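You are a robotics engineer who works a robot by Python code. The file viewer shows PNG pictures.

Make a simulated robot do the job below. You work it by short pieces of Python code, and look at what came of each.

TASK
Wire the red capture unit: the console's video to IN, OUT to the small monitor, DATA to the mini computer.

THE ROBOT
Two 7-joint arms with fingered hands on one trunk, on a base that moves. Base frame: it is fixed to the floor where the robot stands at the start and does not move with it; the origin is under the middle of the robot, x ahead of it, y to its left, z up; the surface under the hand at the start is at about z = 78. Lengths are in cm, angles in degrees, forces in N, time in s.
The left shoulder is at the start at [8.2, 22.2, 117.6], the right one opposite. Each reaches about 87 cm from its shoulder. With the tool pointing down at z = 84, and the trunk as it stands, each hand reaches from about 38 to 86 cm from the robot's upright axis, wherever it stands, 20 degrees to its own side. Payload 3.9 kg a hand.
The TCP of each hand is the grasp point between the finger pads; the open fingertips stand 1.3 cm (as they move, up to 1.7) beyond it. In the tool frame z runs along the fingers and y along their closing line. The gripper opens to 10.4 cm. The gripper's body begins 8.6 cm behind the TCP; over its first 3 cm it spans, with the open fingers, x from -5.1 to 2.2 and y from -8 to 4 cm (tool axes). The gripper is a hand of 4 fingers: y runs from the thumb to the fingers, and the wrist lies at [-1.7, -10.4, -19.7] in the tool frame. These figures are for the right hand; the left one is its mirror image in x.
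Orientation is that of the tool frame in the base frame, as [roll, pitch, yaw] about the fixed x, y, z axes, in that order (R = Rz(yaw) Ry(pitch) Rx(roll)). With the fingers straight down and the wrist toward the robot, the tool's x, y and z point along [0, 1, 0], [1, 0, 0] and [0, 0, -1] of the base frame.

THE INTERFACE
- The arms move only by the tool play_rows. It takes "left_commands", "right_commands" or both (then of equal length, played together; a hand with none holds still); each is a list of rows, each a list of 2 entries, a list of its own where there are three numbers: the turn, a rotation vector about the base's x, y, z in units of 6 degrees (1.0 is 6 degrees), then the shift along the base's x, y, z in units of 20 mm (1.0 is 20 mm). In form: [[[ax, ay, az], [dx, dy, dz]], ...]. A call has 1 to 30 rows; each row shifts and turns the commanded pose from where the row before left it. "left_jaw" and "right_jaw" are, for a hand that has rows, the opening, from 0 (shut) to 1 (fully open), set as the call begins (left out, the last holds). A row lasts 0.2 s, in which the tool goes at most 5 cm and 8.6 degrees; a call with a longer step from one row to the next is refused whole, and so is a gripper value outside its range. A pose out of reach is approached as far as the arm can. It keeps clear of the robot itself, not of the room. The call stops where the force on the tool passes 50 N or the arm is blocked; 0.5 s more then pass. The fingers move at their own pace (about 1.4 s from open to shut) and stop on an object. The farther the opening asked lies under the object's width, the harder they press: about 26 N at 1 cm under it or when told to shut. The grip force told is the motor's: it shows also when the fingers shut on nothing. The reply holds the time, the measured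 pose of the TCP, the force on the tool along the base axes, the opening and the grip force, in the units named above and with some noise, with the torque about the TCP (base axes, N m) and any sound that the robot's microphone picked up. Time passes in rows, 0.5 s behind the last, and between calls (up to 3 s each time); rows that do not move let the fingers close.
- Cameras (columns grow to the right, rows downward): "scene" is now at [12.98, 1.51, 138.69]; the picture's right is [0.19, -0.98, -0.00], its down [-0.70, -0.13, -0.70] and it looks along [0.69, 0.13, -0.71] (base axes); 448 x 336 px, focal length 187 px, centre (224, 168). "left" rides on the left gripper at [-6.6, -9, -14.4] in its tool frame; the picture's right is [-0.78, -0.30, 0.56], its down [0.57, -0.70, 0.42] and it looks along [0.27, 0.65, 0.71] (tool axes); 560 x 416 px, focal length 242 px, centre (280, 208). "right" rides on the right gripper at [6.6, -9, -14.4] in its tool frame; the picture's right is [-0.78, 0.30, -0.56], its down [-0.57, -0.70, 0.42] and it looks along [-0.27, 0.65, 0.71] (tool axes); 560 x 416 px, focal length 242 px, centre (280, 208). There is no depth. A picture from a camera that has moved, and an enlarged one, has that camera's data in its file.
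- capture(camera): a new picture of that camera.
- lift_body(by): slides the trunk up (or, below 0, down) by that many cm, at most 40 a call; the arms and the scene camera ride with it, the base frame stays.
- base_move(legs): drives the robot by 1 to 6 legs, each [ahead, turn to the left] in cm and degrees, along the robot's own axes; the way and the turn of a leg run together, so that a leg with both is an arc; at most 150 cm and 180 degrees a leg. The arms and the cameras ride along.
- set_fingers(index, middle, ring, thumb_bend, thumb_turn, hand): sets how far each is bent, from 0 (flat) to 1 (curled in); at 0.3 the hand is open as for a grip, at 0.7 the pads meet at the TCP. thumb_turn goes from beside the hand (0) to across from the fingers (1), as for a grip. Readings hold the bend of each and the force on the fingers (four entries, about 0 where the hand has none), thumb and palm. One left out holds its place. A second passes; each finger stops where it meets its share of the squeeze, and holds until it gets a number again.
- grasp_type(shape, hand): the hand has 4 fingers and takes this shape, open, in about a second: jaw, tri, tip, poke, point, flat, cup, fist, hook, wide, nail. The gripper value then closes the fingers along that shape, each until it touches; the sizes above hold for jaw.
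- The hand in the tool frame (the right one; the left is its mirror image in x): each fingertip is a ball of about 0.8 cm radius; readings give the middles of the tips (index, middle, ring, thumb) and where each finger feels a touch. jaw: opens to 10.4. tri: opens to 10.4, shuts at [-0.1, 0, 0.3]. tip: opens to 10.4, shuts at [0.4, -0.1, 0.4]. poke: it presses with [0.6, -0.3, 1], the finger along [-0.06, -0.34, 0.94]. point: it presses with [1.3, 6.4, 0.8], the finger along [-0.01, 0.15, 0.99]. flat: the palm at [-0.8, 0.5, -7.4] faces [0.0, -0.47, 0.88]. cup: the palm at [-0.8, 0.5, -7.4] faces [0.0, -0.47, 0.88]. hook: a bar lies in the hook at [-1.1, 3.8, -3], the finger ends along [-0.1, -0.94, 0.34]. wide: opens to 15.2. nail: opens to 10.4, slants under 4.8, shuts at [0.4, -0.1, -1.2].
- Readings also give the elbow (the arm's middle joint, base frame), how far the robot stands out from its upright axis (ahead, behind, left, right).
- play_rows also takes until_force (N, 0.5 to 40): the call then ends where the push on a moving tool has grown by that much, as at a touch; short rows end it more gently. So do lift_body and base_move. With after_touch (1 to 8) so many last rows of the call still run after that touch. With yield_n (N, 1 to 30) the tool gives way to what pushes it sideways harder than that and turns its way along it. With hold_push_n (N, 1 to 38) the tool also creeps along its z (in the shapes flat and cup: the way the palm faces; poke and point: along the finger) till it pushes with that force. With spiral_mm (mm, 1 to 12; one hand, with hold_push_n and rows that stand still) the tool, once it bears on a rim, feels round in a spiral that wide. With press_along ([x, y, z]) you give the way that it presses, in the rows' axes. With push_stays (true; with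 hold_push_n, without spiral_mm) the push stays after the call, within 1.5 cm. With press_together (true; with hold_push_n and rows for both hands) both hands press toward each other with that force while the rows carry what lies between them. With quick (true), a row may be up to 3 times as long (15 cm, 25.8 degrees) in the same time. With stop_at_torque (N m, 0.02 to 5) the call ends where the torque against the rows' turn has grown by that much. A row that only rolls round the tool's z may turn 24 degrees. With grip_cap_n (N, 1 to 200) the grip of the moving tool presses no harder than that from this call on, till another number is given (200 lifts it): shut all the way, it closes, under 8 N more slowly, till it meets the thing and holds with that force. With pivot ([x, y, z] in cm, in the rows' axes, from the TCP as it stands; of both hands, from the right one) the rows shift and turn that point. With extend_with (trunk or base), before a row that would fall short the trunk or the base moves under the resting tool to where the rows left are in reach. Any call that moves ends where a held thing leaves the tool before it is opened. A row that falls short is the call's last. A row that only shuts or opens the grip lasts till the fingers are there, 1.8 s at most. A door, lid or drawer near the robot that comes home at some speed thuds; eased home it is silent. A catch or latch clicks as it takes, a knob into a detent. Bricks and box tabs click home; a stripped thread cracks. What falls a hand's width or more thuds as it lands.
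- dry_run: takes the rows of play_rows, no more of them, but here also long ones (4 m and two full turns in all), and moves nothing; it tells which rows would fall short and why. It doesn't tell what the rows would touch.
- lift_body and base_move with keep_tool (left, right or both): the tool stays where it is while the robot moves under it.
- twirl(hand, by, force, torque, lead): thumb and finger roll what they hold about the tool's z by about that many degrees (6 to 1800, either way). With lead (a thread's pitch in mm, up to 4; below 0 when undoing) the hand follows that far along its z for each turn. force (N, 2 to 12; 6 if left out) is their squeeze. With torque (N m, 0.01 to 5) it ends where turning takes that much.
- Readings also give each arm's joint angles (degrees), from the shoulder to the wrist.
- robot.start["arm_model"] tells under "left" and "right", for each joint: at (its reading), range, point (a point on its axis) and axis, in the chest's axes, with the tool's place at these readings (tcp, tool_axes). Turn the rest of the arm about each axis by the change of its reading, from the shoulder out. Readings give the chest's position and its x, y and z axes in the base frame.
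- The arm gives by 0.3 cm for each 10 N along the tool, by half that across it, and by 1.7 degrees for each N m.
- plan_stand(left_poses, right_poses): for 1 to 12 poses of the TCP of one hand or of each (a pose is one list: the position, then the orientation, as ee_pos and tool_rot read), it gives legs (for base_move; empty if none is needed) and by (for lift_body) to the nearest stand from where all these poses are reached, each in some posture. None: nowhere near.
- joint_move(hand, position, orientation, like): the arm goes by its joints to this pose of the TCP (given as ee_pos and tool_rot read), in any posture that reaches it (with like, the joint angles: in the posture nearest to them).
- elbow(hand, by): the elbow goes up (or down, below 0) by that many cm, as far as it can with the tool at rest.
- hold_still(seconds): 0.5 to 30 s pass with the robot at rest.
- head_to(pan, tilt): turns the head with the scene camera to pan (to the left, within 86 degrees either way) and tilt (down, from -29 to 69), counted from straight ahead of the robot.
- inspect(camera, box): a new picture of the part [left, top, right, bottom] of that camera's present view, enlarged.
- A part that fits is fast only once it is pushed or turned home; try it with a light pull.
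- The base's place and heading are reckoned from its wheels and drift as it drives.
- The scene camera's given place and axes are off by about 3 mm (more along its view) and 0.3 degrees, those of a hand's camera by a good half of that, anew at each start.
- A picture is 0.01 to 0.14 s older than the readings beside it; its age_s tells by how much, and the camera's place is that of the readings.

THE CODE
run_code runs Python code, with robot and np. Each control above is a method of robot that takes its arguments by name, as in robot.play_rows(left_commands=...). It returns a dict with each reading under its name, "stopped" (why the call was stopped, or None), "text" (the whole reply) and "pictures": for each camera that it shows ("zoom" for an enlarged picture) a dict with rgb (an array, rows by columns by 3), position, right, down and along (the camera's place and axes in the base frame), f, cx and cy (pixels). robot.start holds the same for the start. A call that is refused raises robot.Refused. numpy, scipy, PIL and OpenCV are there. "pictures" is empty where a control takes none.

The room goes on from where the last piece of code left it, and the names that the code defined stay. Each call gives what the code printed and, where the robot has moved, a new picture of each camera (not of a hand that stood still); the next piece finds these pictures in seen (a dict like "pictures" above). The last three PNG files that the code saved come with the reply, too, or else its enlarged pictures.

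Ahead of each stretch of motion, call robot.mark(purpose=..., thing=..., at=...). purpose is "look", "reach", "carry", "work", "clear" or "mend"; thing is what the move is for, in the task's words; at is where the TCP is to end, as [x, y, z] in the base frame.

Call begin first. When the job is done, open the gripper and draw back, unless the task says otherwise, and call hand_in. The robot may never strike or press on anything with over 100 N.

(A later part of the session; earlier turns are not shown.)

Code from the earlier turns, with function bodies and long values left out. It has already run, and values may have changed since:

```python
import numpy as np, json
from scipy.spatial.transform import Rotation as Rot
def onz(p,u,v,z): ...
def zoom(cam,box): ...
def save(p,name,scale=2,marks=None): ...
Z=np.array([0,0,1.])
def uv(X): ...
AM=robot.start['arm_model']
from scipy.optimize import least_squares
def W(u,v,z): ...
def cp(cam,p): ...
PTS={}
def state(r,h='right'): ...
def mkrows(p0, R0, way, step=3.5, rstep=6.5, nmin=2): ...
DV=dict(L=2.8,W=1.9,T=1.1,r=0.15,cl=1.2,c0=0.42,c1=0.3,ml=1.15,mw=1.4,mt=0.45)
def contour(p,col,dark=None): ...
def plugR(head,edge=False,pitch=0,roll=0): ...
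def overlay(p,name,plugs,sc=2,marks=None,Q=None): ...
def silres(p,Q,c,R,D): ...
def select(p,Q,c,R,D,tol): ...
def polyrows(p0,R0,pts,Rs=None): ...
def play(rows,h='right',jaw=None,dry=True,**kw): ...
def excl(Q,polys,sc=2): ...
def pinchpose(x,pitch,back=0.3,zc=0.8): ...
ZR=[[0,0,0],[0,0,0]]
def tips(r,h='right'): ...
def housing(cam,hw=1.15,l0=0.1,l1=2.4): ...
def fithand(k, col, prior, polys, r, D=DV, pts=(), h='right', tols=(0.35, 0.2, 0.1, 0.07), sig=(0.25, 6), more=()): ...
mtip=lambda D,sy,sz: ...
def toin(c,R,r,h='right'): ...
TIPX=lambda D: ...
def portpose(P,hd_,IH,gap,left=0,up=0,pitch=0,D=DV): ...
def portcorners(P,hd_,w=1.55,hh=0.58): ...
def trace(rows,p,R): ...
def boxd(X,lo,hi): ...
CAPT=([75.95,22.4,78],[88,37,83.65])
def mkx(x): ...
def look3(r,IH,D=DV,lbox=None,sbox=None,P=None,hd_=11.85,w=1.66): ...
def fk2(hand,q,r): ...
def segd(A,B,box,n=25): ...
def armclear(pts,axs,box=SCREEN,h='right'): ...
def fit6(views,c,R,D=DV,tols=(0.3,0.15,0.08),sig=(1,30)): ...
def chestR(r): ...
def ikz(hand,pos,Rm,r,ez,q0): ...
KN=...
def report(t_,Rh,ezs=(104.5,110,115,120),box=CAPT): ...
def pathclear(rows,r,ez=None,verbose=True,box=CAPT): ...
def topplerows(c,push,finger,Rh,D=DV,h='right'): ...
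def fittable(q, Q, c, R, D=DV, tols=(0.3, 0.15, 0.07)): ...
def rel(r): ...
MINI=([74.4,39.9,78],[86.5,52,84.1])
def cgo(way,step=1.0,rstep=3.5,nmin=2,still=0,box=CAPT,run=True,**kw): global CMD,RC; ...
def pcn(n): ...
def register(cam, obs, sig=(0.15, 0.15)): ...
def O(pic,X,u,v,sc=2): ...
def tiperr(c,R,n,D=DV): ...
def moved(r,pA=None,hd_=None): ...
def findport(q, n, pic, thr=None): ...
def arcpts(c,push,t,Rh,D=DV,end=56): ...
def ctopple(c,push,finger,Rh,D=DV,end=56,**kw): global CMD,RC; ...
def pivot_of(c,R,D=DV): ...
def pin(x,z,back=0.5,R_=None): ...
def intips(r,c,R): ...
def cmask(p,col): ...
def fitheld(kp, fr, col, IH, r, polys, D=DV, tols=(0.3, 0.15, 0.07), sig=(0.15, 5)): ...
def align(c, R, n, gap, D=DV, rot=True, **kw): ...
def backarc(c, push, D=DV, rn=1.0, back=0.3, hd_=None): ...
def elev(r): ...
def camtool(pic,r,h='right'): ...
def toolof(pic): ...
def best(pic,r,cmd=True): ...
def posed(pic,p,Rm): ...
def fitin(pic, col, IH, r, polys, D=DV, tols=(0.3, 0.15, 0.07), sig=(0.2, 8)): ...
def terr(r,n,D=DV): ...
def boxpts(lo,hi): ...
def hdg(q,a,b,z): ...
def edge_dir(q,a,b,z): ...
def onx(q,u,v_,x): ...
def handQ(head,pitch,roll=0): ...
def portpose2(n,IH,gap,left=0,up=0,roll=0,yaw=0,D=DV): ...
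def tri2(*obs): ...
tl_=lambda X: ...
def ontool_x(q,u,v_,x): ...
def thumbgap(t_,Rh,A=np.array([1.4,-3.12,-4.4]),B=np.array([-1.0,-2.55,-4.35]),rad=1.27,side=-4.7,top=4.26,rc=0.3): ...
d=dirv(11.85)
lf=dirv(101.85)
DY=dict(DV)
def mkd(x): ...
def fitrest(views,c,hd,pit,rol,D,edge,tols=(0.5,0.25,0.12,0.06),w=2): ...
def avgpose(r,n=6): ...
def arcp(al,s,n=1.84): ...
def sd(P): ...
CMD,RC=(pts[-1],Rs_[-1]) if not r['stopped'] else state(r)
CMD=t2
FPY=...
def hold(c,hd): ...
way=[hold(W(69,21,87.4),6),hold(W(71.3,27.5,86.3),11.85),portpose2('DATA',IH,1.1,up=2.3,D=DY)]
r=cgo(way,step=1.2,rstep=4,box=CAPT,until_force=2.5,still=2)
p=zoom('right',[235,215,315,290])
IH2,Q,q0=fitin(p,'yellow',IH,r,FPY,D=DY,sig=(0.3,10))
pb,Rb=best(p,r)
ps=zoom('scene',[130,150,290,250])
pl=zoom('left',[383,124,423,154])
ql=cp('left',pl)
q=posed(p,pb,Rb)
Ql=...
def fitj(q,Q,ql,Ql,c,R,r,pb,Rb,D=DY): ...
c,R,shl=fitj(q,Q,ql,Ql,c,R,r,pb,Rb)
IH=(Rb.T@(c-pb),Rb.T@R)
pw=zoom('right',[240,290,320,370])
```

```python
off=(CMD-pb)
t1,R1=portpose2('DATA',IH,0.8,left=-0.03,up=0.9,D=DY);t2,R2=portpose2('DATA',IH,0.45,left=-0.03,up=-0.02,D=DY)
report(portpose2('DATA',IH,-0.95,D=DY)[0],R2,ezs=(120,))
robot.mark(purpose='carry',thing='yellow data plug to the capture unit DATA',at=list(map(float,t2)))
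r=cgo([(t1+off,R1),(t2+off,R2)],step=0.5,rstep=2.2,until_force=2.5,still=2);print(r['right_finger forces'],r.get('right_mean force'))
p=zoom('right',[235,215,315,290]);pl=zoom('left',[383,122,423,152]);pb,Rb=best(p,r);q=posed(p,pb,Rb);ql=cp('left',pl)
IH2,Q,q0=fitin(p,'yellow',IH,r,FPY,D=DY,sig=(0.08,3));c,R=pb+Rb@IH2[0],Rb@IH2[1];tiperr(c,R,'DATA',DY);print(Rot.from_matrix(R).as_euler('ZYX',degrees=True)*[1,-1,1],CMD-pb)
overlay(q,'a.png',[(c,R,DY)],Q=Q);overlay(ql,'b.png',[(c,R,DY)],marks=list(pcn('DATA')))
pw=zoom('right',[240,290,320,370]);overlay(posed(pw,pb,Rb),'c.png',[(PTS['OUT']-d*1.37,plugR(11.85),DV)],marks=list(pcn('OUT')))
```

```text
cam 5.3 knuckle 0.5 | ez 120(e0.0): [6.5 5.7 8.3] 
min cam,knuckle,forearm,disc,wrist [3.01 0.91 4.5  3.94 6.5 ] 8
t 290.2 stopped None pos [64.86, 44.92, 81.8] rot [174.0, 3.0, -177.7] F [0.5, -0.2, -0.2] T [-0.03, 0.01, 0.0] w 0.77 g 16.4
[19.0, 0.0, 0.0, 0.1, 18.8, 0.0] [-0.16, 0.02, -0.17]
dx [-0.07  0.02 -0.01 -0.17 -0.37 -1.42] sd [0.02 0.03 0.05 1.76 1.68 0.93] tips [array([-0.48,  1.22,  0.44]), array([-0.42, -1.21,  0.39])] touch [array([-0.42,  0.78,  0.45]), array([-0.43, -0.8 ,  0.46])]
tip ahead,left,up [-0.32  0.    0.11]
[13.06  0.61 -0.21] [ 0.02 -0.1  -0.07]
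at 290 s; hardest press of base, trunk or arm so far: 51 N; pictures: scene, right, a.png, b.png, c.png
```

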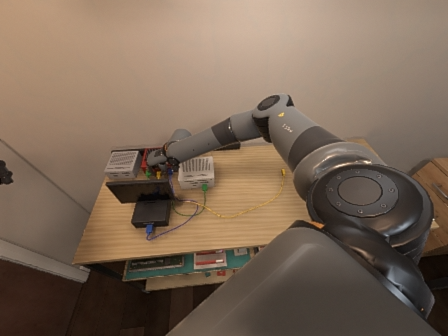

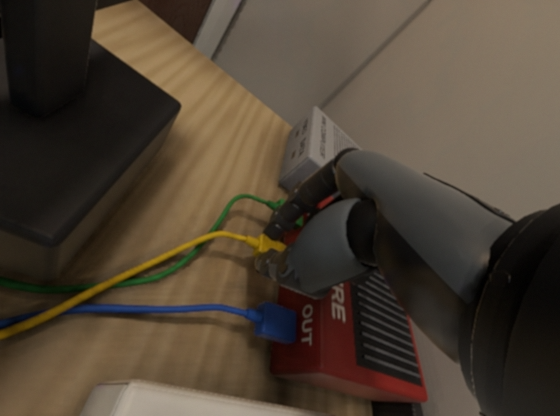

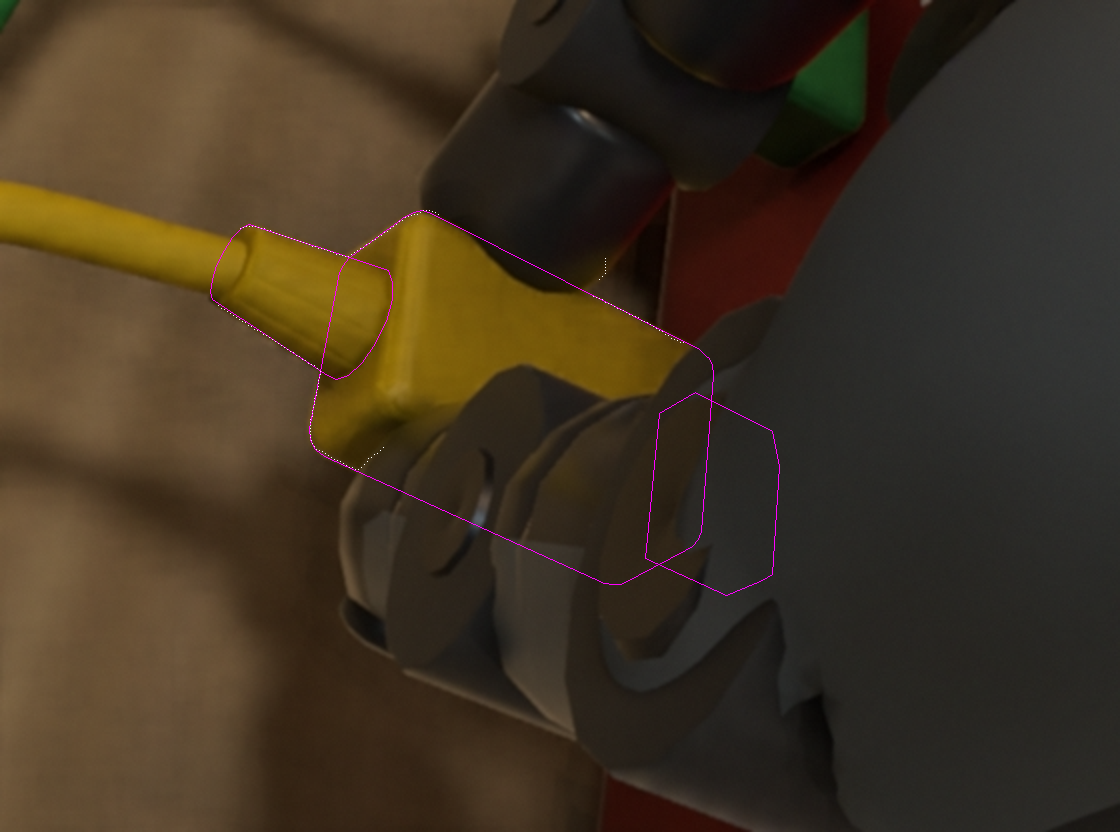

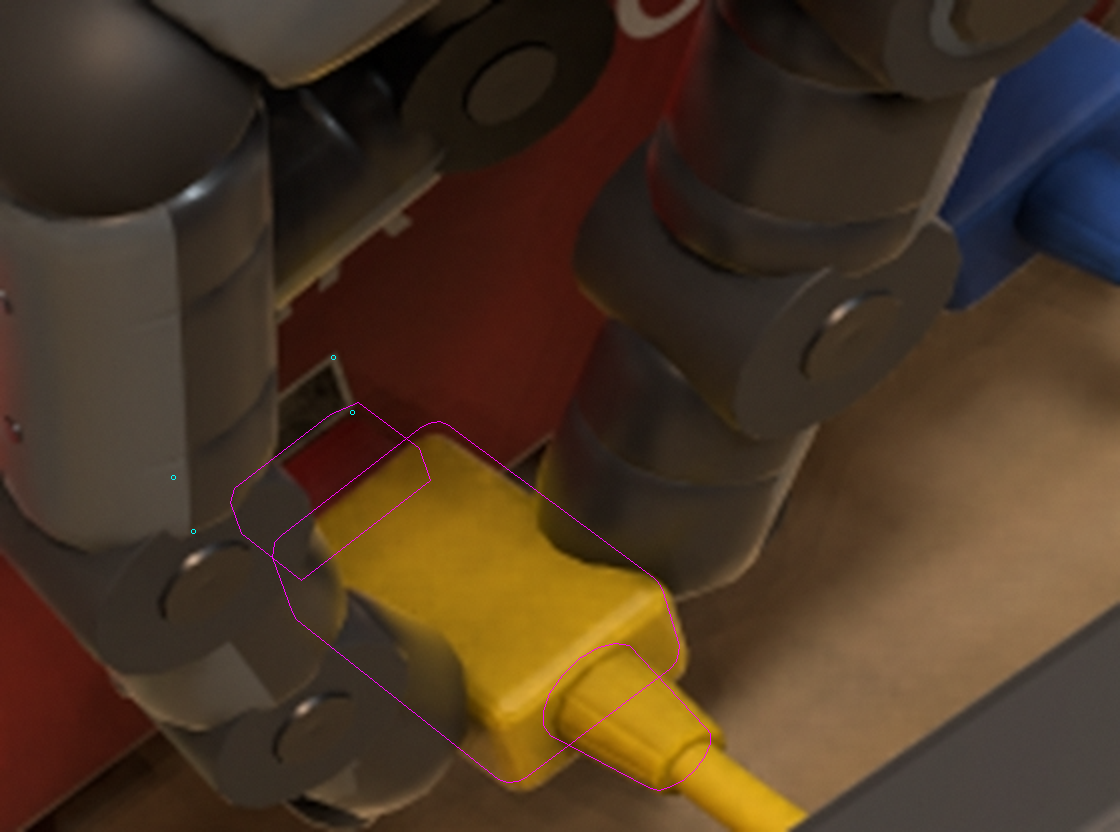

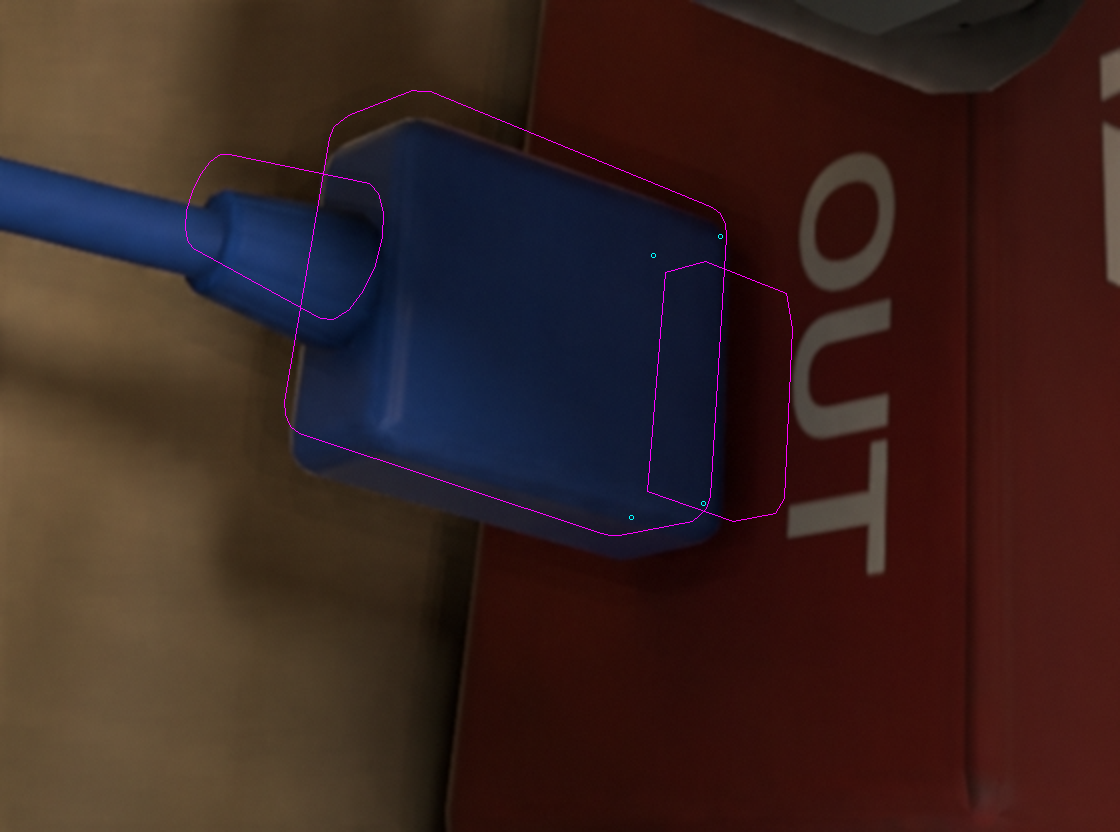

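```python
IH=IH2;pA=pb.copy();C1=CMD-Z*0.04-lf*0.02
pts=[C1+d*0.12*k for k in range(1,11)]
robot.mark(purpose='work',thing='yellow data plug into the capture unit DATA',at=list(map(float,pts[-1])))
r=play(polyrows(CMD,RC,pts),until_force=5);moved(r)
CMD=C1+d*((state(r)[0]-C1)@d) if r['stopped'] else pts[-1]
print((CMD-C1)@d,r['right_wrist_torque'])
p=zoom('right',[235,215,315,290]);pl=zoom('left',[380,118,420,148]);pb,Rb=best(p,r);q=posed(p,pb,Rb);ql=cp('left',pl)
IH2,Q,q0=fitin(p,'yellow',IH,r,FPY,D=DY,sig=(0.08,3));c,R=pb+Rb@IH2[0],Rb@IH2[1];tiperr(c,R,'DATA',DY);print(Rot.from_matrix(R).as_euler('ZYX',degrees=True)*[1,-1,1],CMD-pb)
overlay(q,'a.png',[(c,R,DY)],Q=Q);overlay(ql,'b.png',[(c,R,DY)],marks=list(pcn('DATA')))
```

```text
t 293.0 stopped stopped in row 10 (right hand): the force on the tool changed by as much as was asked; the commanded pose now lies on the row's line, as far along as the tool got pos [65.65, 44.99, 81.58] rot [174.1, 3.0, -177.6] F [-2.8, -0.6, 0.0] T [0.04, 0.07, 0.03] w 0.78 g 15.7
moved [ 0.8  -0.06 -0.17] F [-2.86 -0.01  0.  ] [18.8, 0.0, 0.0, 0.0, 18.8, 0.0] []
0.8019492769773847 [0.04, 0.07, 0.03]
dx [ 0.01  0.    0.02  0.19 -0.06  0.17] sd [0.02 0.03 0.05 1.75 1.68 0.92] tips [array([-0.48,  1.21,  0.46]), array([-0.41, -1.22,  0.4 ])] touch [array([-0.44,  0.78,  0.51]), array([-0.51, -0.78,  0.5 ])]
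tip ahead,left,up [ 0.47 -0.06 -0.04]
[13.    0.55 -0.43] [ 0.01 -0.06  0.02]
at 293 s; hardest press of base, trunk or arm so far: 51 N; pictures: scene, right, a.png, b.png
```

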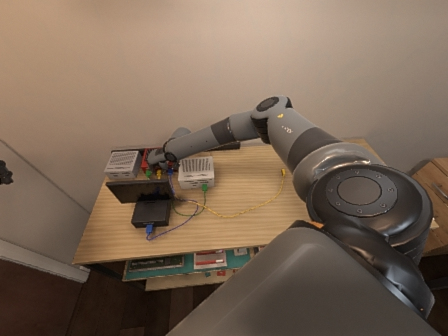

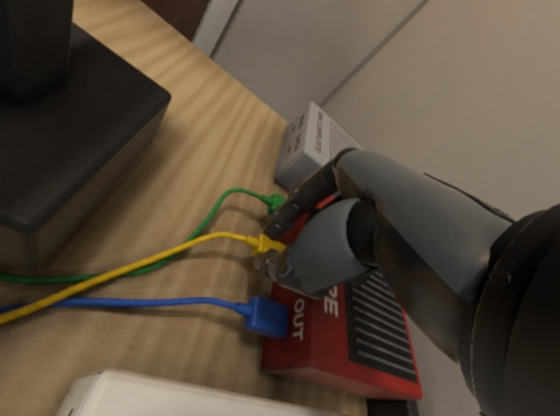

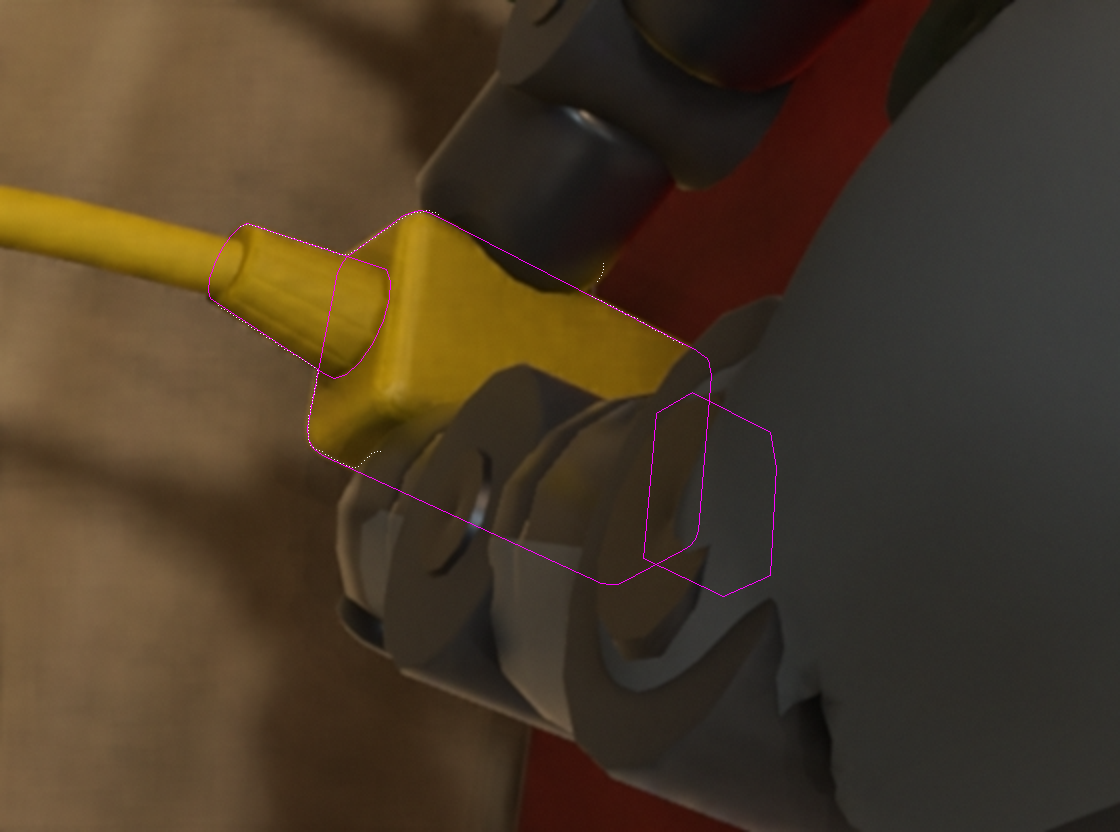

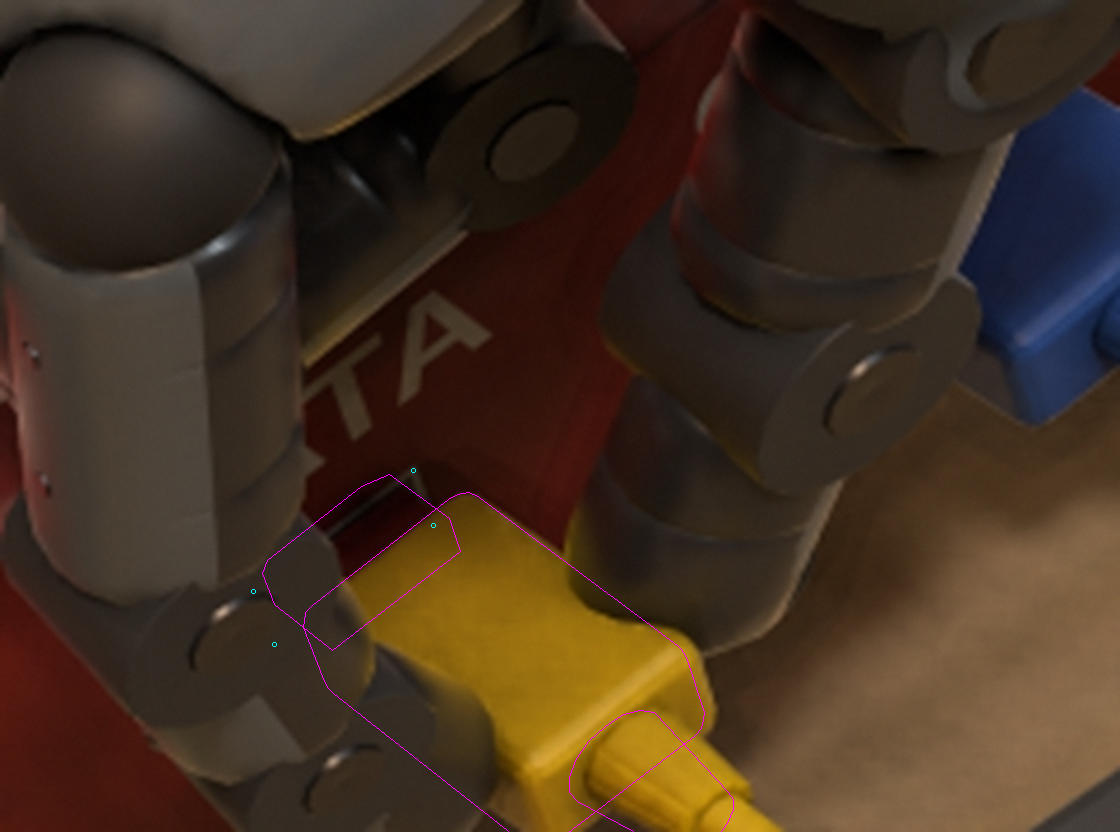

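```python
pA=state(r)[0];C1=CMD.copy();pts=[C1+d*0.14*k-Z*0.008*k for k in range(1,12)]
r=play(polyrows(CMD,RC,pts),until_force=16,grip_cap_n=22);moved(r)
CMD=C1+d*((state(r)[0]-C1)@d)-Z*0.05 if r['stopped'] else pts[-1]
print((CMD-C1)@d,r['right_wrist_torque']);terr(r,'DATA',DY)
p=zoom('right',[235,215,315,290]);pl=zoom('left',[375,116,425,153]);save(p,'a.png',2);save(pl,'b.png',2)
```

```text
t 295.4 stopped None pos [66.37, 45.32, 81.56] rot [174.1, 2.5, -177.2] F [-13.5, -4.5, 1.8] T [0.01, 0.07, 0.1] w 0.71 g 22.2
moved [ 0.77  0.18 -0.02] F [-14.14  -1.63   1.8 ] [23.7, 0.1, 0.0, 0.0, 26.0, 0.0] ['heard: snap']
1.5399999999999954 [0.01, 0.07, 0.1]
tip ahead,left,up [ 1.24  0.13 -0.11]
at 295 s; hardest press of base, trunk or arm so far: 51 N; pictures: scene, right, a.png, b.png
```

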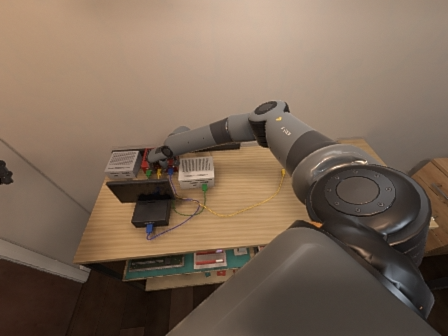

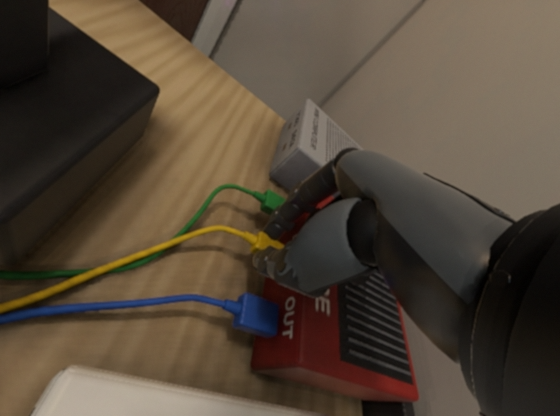

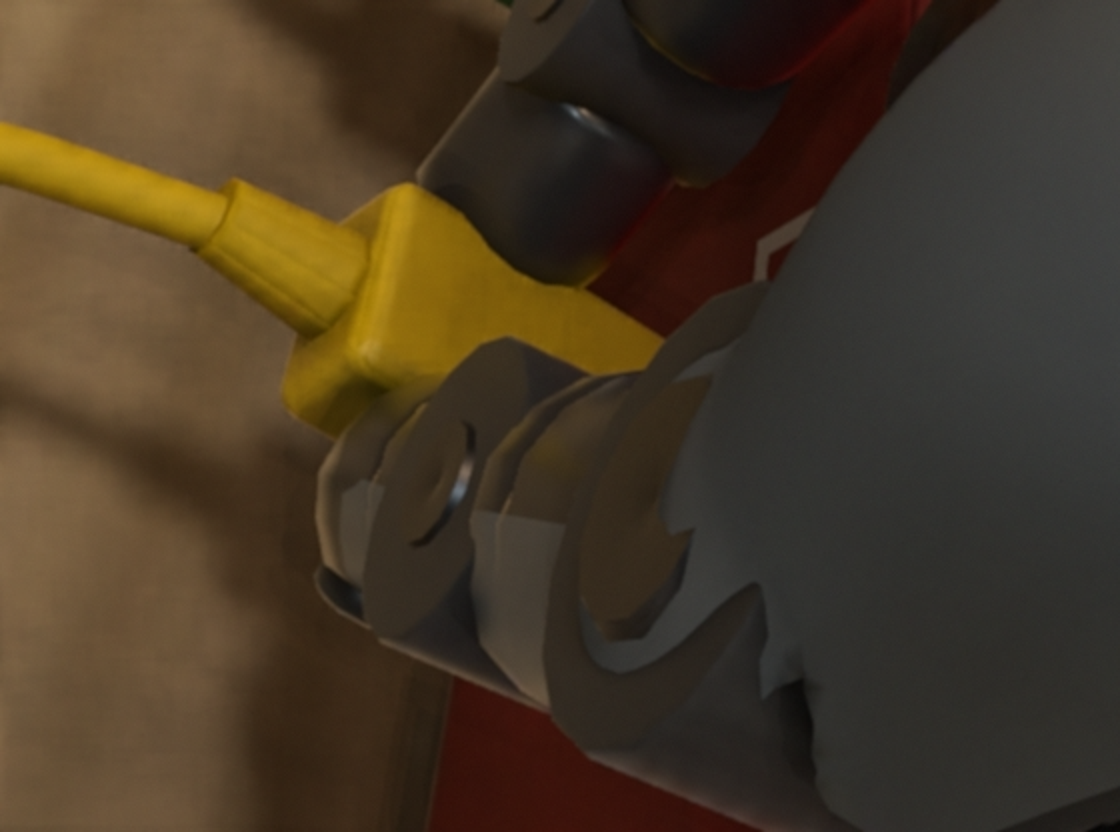

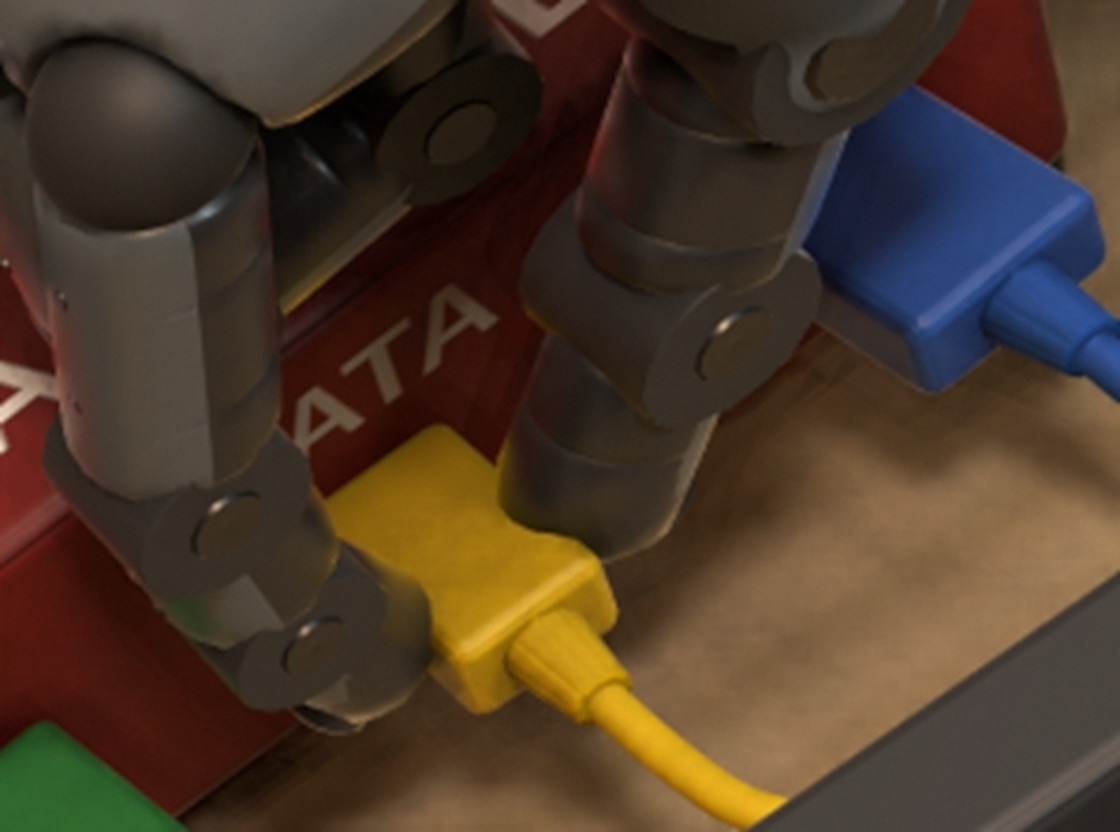

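```python
C1=CMD.copy();pts=[C1-d*x+Z*0.08*x for x in (0.3,0.65,0.95,1.12,1.22)]
robot.mark(purpose='work',thing='light pull on the yellow plug in DATA',at=list(map(float,pts[-1])))
r=play(polyrows(CMD,RC,pts)+[ZR]*3);CMD=pts[-1];moved(r)
pl=zoom('left',[375,116,425,153]);save(pl,'b.png',2)
qs=cp('scene',robot.capture(camera='scene')['pictures']['scene'])
ps=zoom('scene',[270,162,298,183]);save(ps,'a.png',2)
pw=robot.capture(camera='left')['pictures']['left'];save(pw,'c.png',2)
```

```text
t 297.3 stopped None pos [66.22, 45.05, 81.74] rot [174.0, 2.9, -177.7] F [-0.2, -0.5, -1.4] T [0.03, 0.01, -0.09] w 0.68 g 21.8
moved [ 0.57 -0.06  0.16] F [-0.04 -0.09 -1.7 ] [23.0, 0.0, 0.0, 0.0, 23.4, 0.1] []
at 297 s; hardest press of base, trunk or arm so far: 51 N; pictures: scene, b.png, a.png, c.png
```

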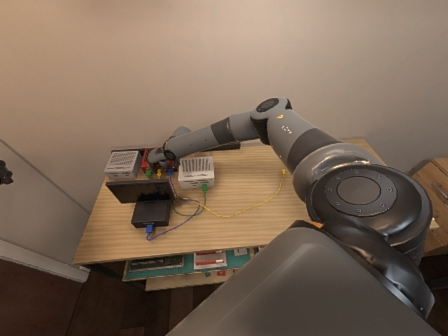

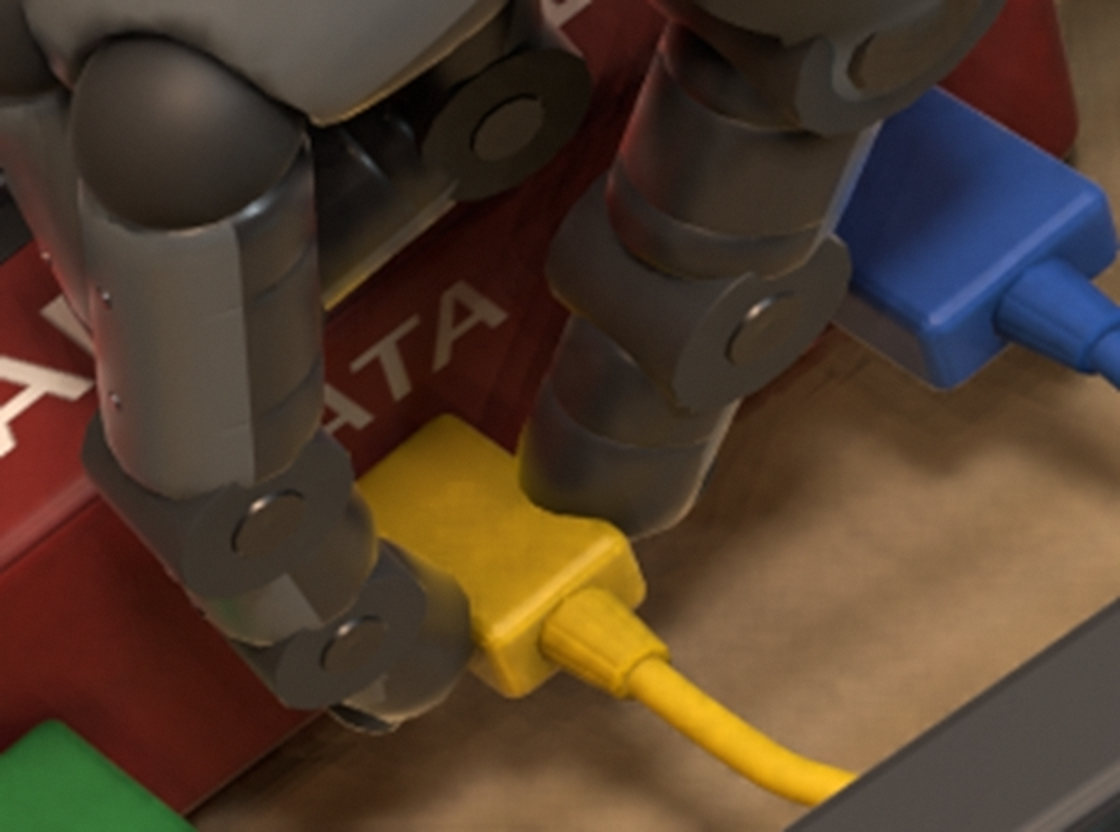

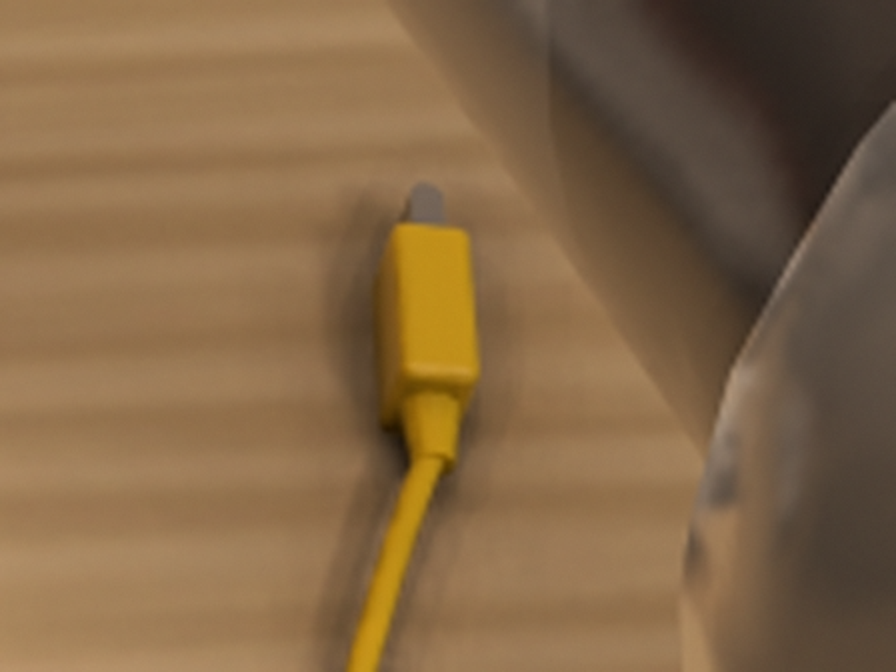

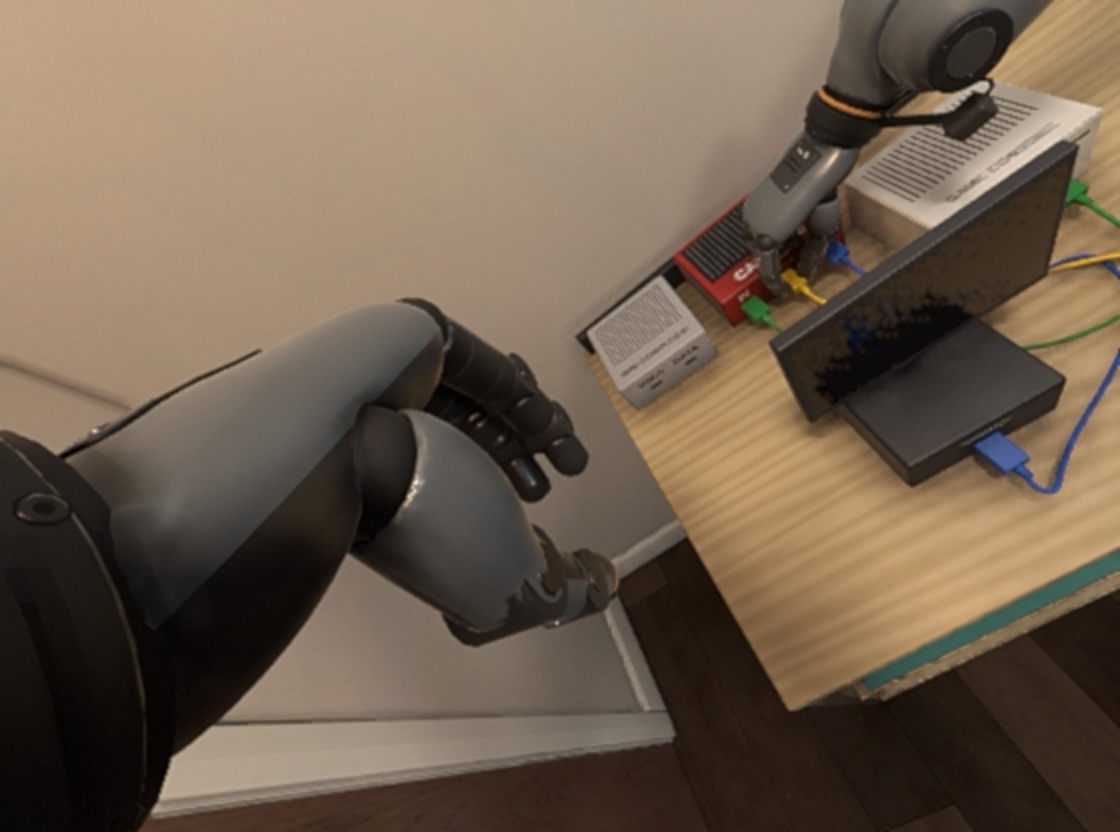

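```python
C1=CMD.copy();pts=[C1-d*0.14-Z*0.04,C1-d*0.26-Z*0.08]
r=play(polyrows(CMD,RC,pts)+[ZR]*3);CMD=pts[-1];moved(r)
pl=zoom('left',[365,105,425,150]);ql=cp('left',pl);pb,Rb=state(r)
overlay(ql,'b.png',[],marks=[pb+Rb@np.array(k) for k in KN]+[pb+Rb@np.array(t) for t in r['right_fingertips']])
ps=zoom('scene',[140,148,172,182]);overlay(cp('scene',ps),'a.png',[],marks=[pb+Rb@np.array(k) for k in KN])
pr=zoom('right',[290,150,400,310]);overlay(posed(pr,pb,Rb),'c.png',[],marks=[pb+Rb@np.array(k) for k in KN])
print([uv(pb+Rb@np.array(k)).round(2).tolist() for k in KN],PTS['kFL'],PTS['mFR'],uv(PTS['kFL']),uv(PTS['mFR']),uv(PTS['mFL']))
```

```text
t 298.3 stopped None pos [66.16, 45.08, 81.48] rot [173.9, 3.0, -177.7] F [3.8, -0.6, 0.7] T [-0.01, -0.05, -0.11] w 0.69 g 21.8
moved [ 0.52 -0.02 -0.1 ] F [ 2.81 -1.21  0.47] [22.7, 0.1, 0.0, 0.0, 24.1, 0.0] []
[[74.59, 29.09, 83.9], [75.14, 32.12, 84.23], [76.55, 28.72, 84.0], [77.1, 31.75, 84.33], [76.71, 28.63, 84.51], [77.27, 31.67, 84.84], [78.87, 28.23, 84.63], [79.42, 31.26, 84.96], [78.85, 28.06, 86.22], [79.41, 31.09, 86.55], [79.54, 30.22, 90.6], [78.46, 24.35, 89.97]] [69.22 53.16 83.51] [66.92 57.82 83.88] [79.4  36.23 83.51] [78.21 41.29 83.88] [78.78 50.78 83.9 ]
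at 298 s; hardest press of base, trunk or arm so far: 51 N; pictures: scene, b.png, a.png, c.png
```

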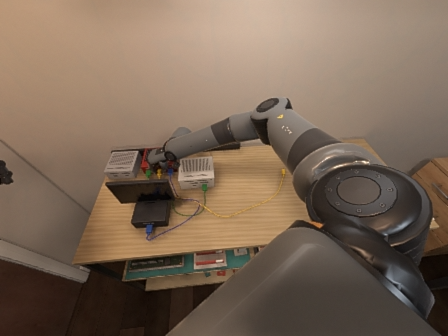

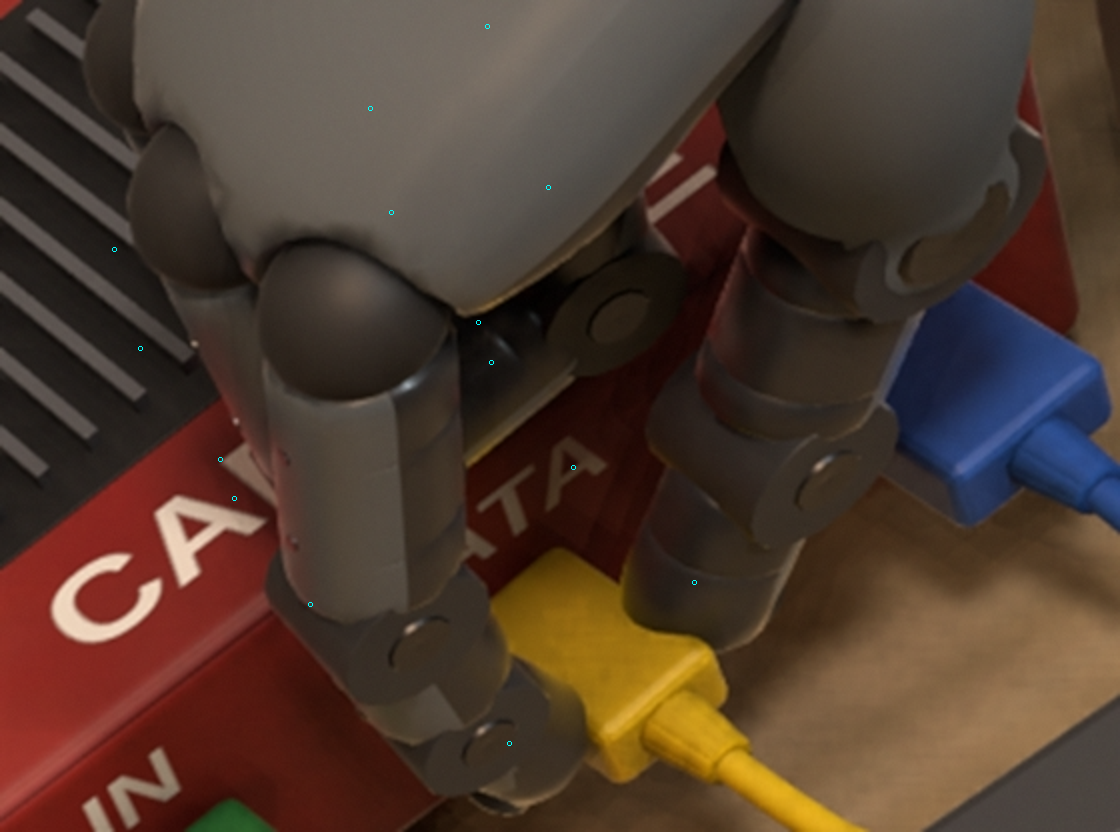

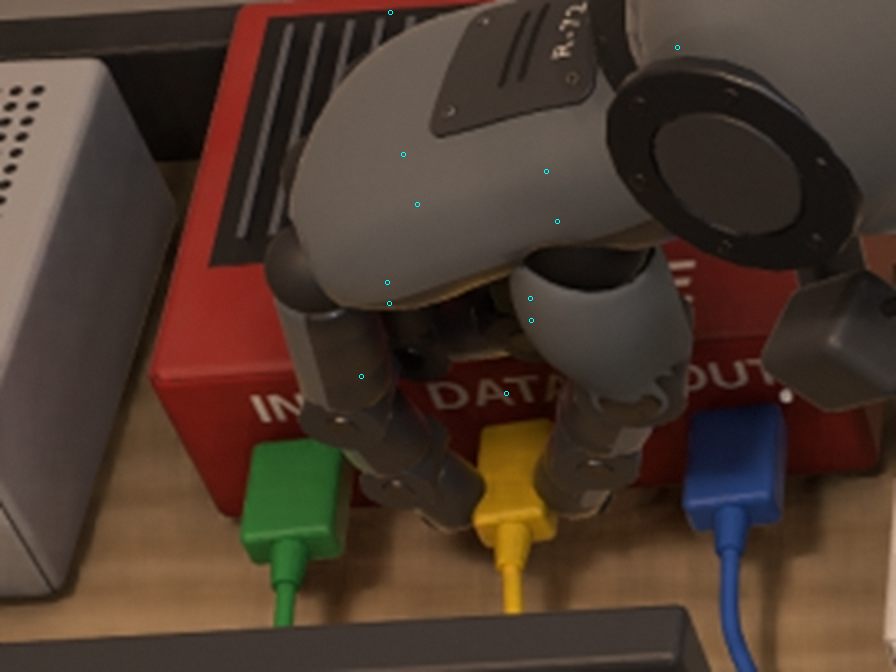

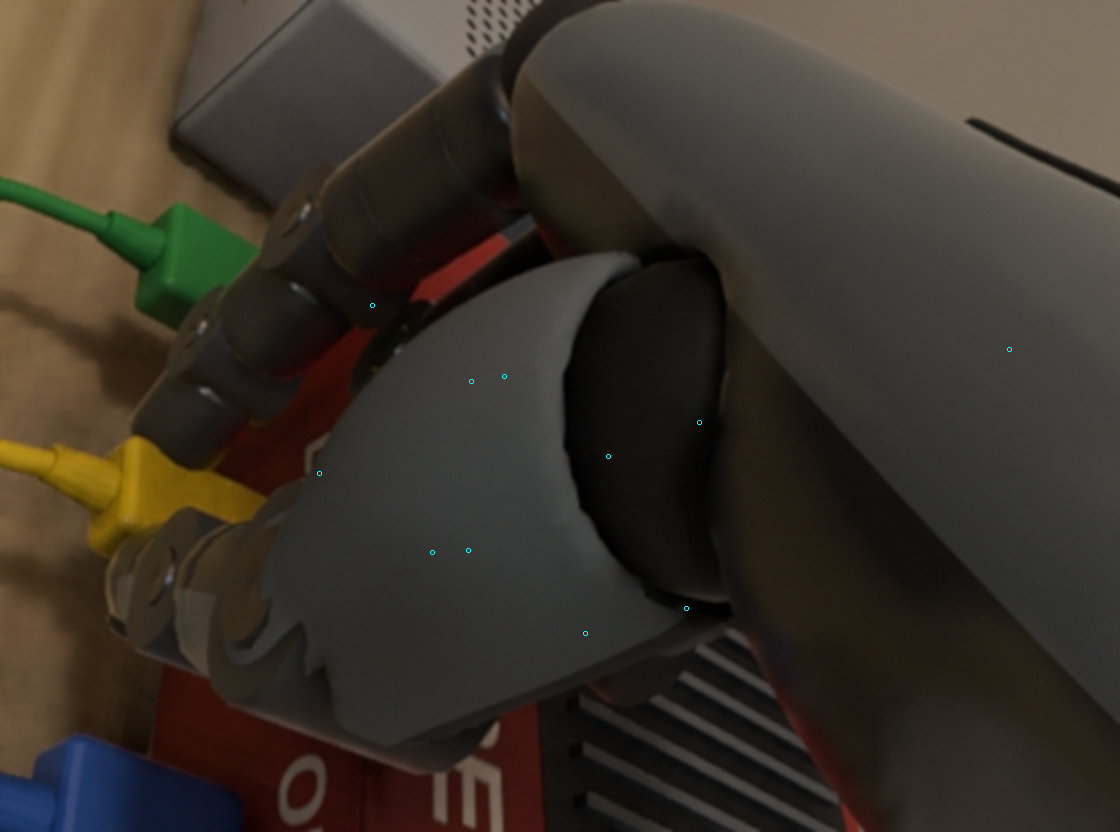

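```python
ps=zoom('scene',[272,163,296,181]);qs=cp('scene',ps);Qs=contour(ps,'yellow')
a=onz(qs,222,165,79.0);print(a)
Qs=Qs[Qs[:,1]<258]
c,R=fitrest([(qs,Qs)],a,10,0,0,DY,True,w=4);overlay(qs,'a.png',[(c,R,DY)],Q=Qs)
cy,Ry0=c.copy(),R.copy()
for gap in (1.0,0.4,-0.95):
    t_,Rh=portpose2('mDATA',IH,gap,D=DY);report(t_,Rh,ezs=(112,117,121),box=MINI)
t_,Rh=portpose2('mDATA',IH,-0.95,D=DY)
print(robot.dry_run(right_commands=mkrows(CMD,RC,[(t_+d*1,Rh)]))['text'])
qj=np.array(r['right_joint angles']);print(qj,AM['right']['range'])
for hd in (10,0,-10,-25,-40):
  for dh,pi,ro in[(-12,15,-5),(-12,-18,7),(0,4,0)]:
    Rh=handQ(hd+dh,pi,ro);out=[]
    for ez in (105,115,125):
        qq,e=ikz('right',cy+Z*1.5,Rh,r,ez,qj);out.append('e%.1f z%.0f %s'%(e,fk2('right',qq,r)[0][3][2],qq.round(0).astype(int).tolist()))
    print(hd,pi,*out)
```

```text
[73.92 -9.   79.  ]
fit [73.56 -8.69 78.99 -2.75  0.69 -3.54] sd 0.026 193 [ 69.72 -25.02  78.99]
cam 1.2 knuckle 0.6 | ez 112(e0.0): [1.8 1.3 3.9] ez 117(e0.0): [1.9 1.3 3.8] ez 120(e0.0): [4.9 5.  5.1] 
cam 1.8 knuckle 0.4 | ez 112(e0.0): [2.4 2.  4.6] ez 117(e0.0): [2.8 2.  4.6] ez 119(e0.0): [5.3 5.2 5.6] 
cam 3.1 knuckle 0.1 | ez 112(e0.0): [3.6 4.  6.2] ez 117(e0.0): [5.5 5.1 6.6] ez 117(e0.0): [6.  5.9 6.8] 
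right hand would fall short: row 6 (row 6: the arm is stretched; short by 0.6 cm and 0.0 degrees; the last pose is in reach with the trunk moved by -5.0 cm; with extend_with the robot looks for a place from which the rows are in reach)
right fingertips at the last pose, as now bent (base frame): [[62.0, 60.5, 81.3], [63.6, 57.8, 87.3], [65.4, 57.4, 88.1], [62.5, 58.0, 81.4]]
[ 65.   46.7 -90.3  74.   91.2 -17.1 -12. ] [[-66.0, 170.0], [-23.0, 147.0], [-147.0, 147.0], [2.0, 144.0], [-164.0, 164.0], [-115.0, 115.0], [-172.0, 172.0]]
10 15 e0.0 z105 [-30, 40, 29, 98, 85, -52, -69] e0.0 z115 [-40, 64, 16, 97, 112, -30, -74] e0.0 z123 [-40, 87, 0, 89, 164, -22, -107]
10 -18 e0.0 z105 [-7, 47, 24, 76, 75, -86, -49] e0.0 z115 [-12, 73, -3, 76, 108, -64, -49] e0.0 z125 [35, 93, -81, 71, 156, -48, -71]
10 4 e0.0 z105 [-19, 45, 28, 88, 84, -72, -72] e0.0 z115 [-28, 69, 10, 86, 113, -51, -75] e0.0 z125 [-8, 96, -35, 80, 163, -38, -101]
0 15 e0.0 z105 [-31, 39, 27, 81, -83, 43, 96] e0.0 z115 [-42, 65, 2, 86, -32, 19, 73] e0.0 z125 [-45, 91, -10, 102, 76, 12, -12]
0 -18 e0.0 z105 [-11, 47, 24, 80, 75, -80, -39] e0.0 z115 [-18, 72, 1, 80, 105, -58, -39] e0.0 z125 [19, 95, -63, 76, 151, -42, -59]
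0 4 e0.0 z105 [-23, 43, 27, 93, 80, -65, -61] e0.0 z115 [-33, 67, 12, 92, 106, -43, -63] e0.0 z125 [-24, 94, -18, 86, 156, -29, -89]
-10 15 e0.1 z125 [-47, 89, 3, 100, 164, 2, -92] e0.0 z125 [-47, 89, 3, 100, 164, 2, -92] e0.0 z125 [-47, 89, 3, 100, 163, 2, -90]
-10 -18 e0.0 z105 [-15, 46, 25, 85, 73, -75, -28] e0.0 z115 [-23, 71, 5, 84, 101, -53, -27] e0.0 z125 [2, 96, -44, 81, 145, -36, -46]
-10 4 e0.0 z105 [-26, 42, 26, 97, 75, -58, -49] e0.0 z115 [-37, 66, 13, 97, 96, -36, -47] e0.0 z125 [-35, 93, -7, 93, 144, -19, -72]
-25 15 e0.1 z128 [-37, 100, -13, 106, 164, 22, -72] e0.1 z128 [-37, 100, -14, 106, 164, 22, -71] e0.0 z128 [-36, 100, -14, 106, 164, 22, -71]
-25 -18 e0.0 z105 [-20, 45, 24, 91, 69, -67, -11] e0.0 z115 [-30, 69, 8, 91, 91, -45, -7] e0.0 z125 [-20, 95, -22, 89, 129, -26, -21]
-25 4 e0.1 z128 [-33, 101, -17, 100, 139, -1, -48] e0.1 z128 [-32, 101, -17, 100, 140, -1, -49] e0.0 z128 [-32, 102, -18, 100, 141, -1, -50]
-40 15 e0.9 z131 [84, 98, -147, 110, 164, 41, -46] e0.9 z131 [84, 98, -147, 110, 164, 41, -46] e0.9 z131 [84, 98, -147, 110, 164, 41, -46]
-40 -18 e0.0 z105 [-25, 43, 23, 97, 60, -60, 8] e0.0 z115 [-35, 67, 9, 97, 76, -39, 18] e0.0 z125 [-34, 93, -11, 98, 98, -16, 20]
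-40 4 e0.1 z131 [50, 107, -105, 104, 164, 11, -57] e0.1 z131 [52, 107, -107, 104, 164, 11, -57] e0.0 z131 [53, 107, -108, 104, 164, 11, -57]
at 298 s; hardest press of base, trunk or arm so far: 51 N; pictures: scene, a.png
```

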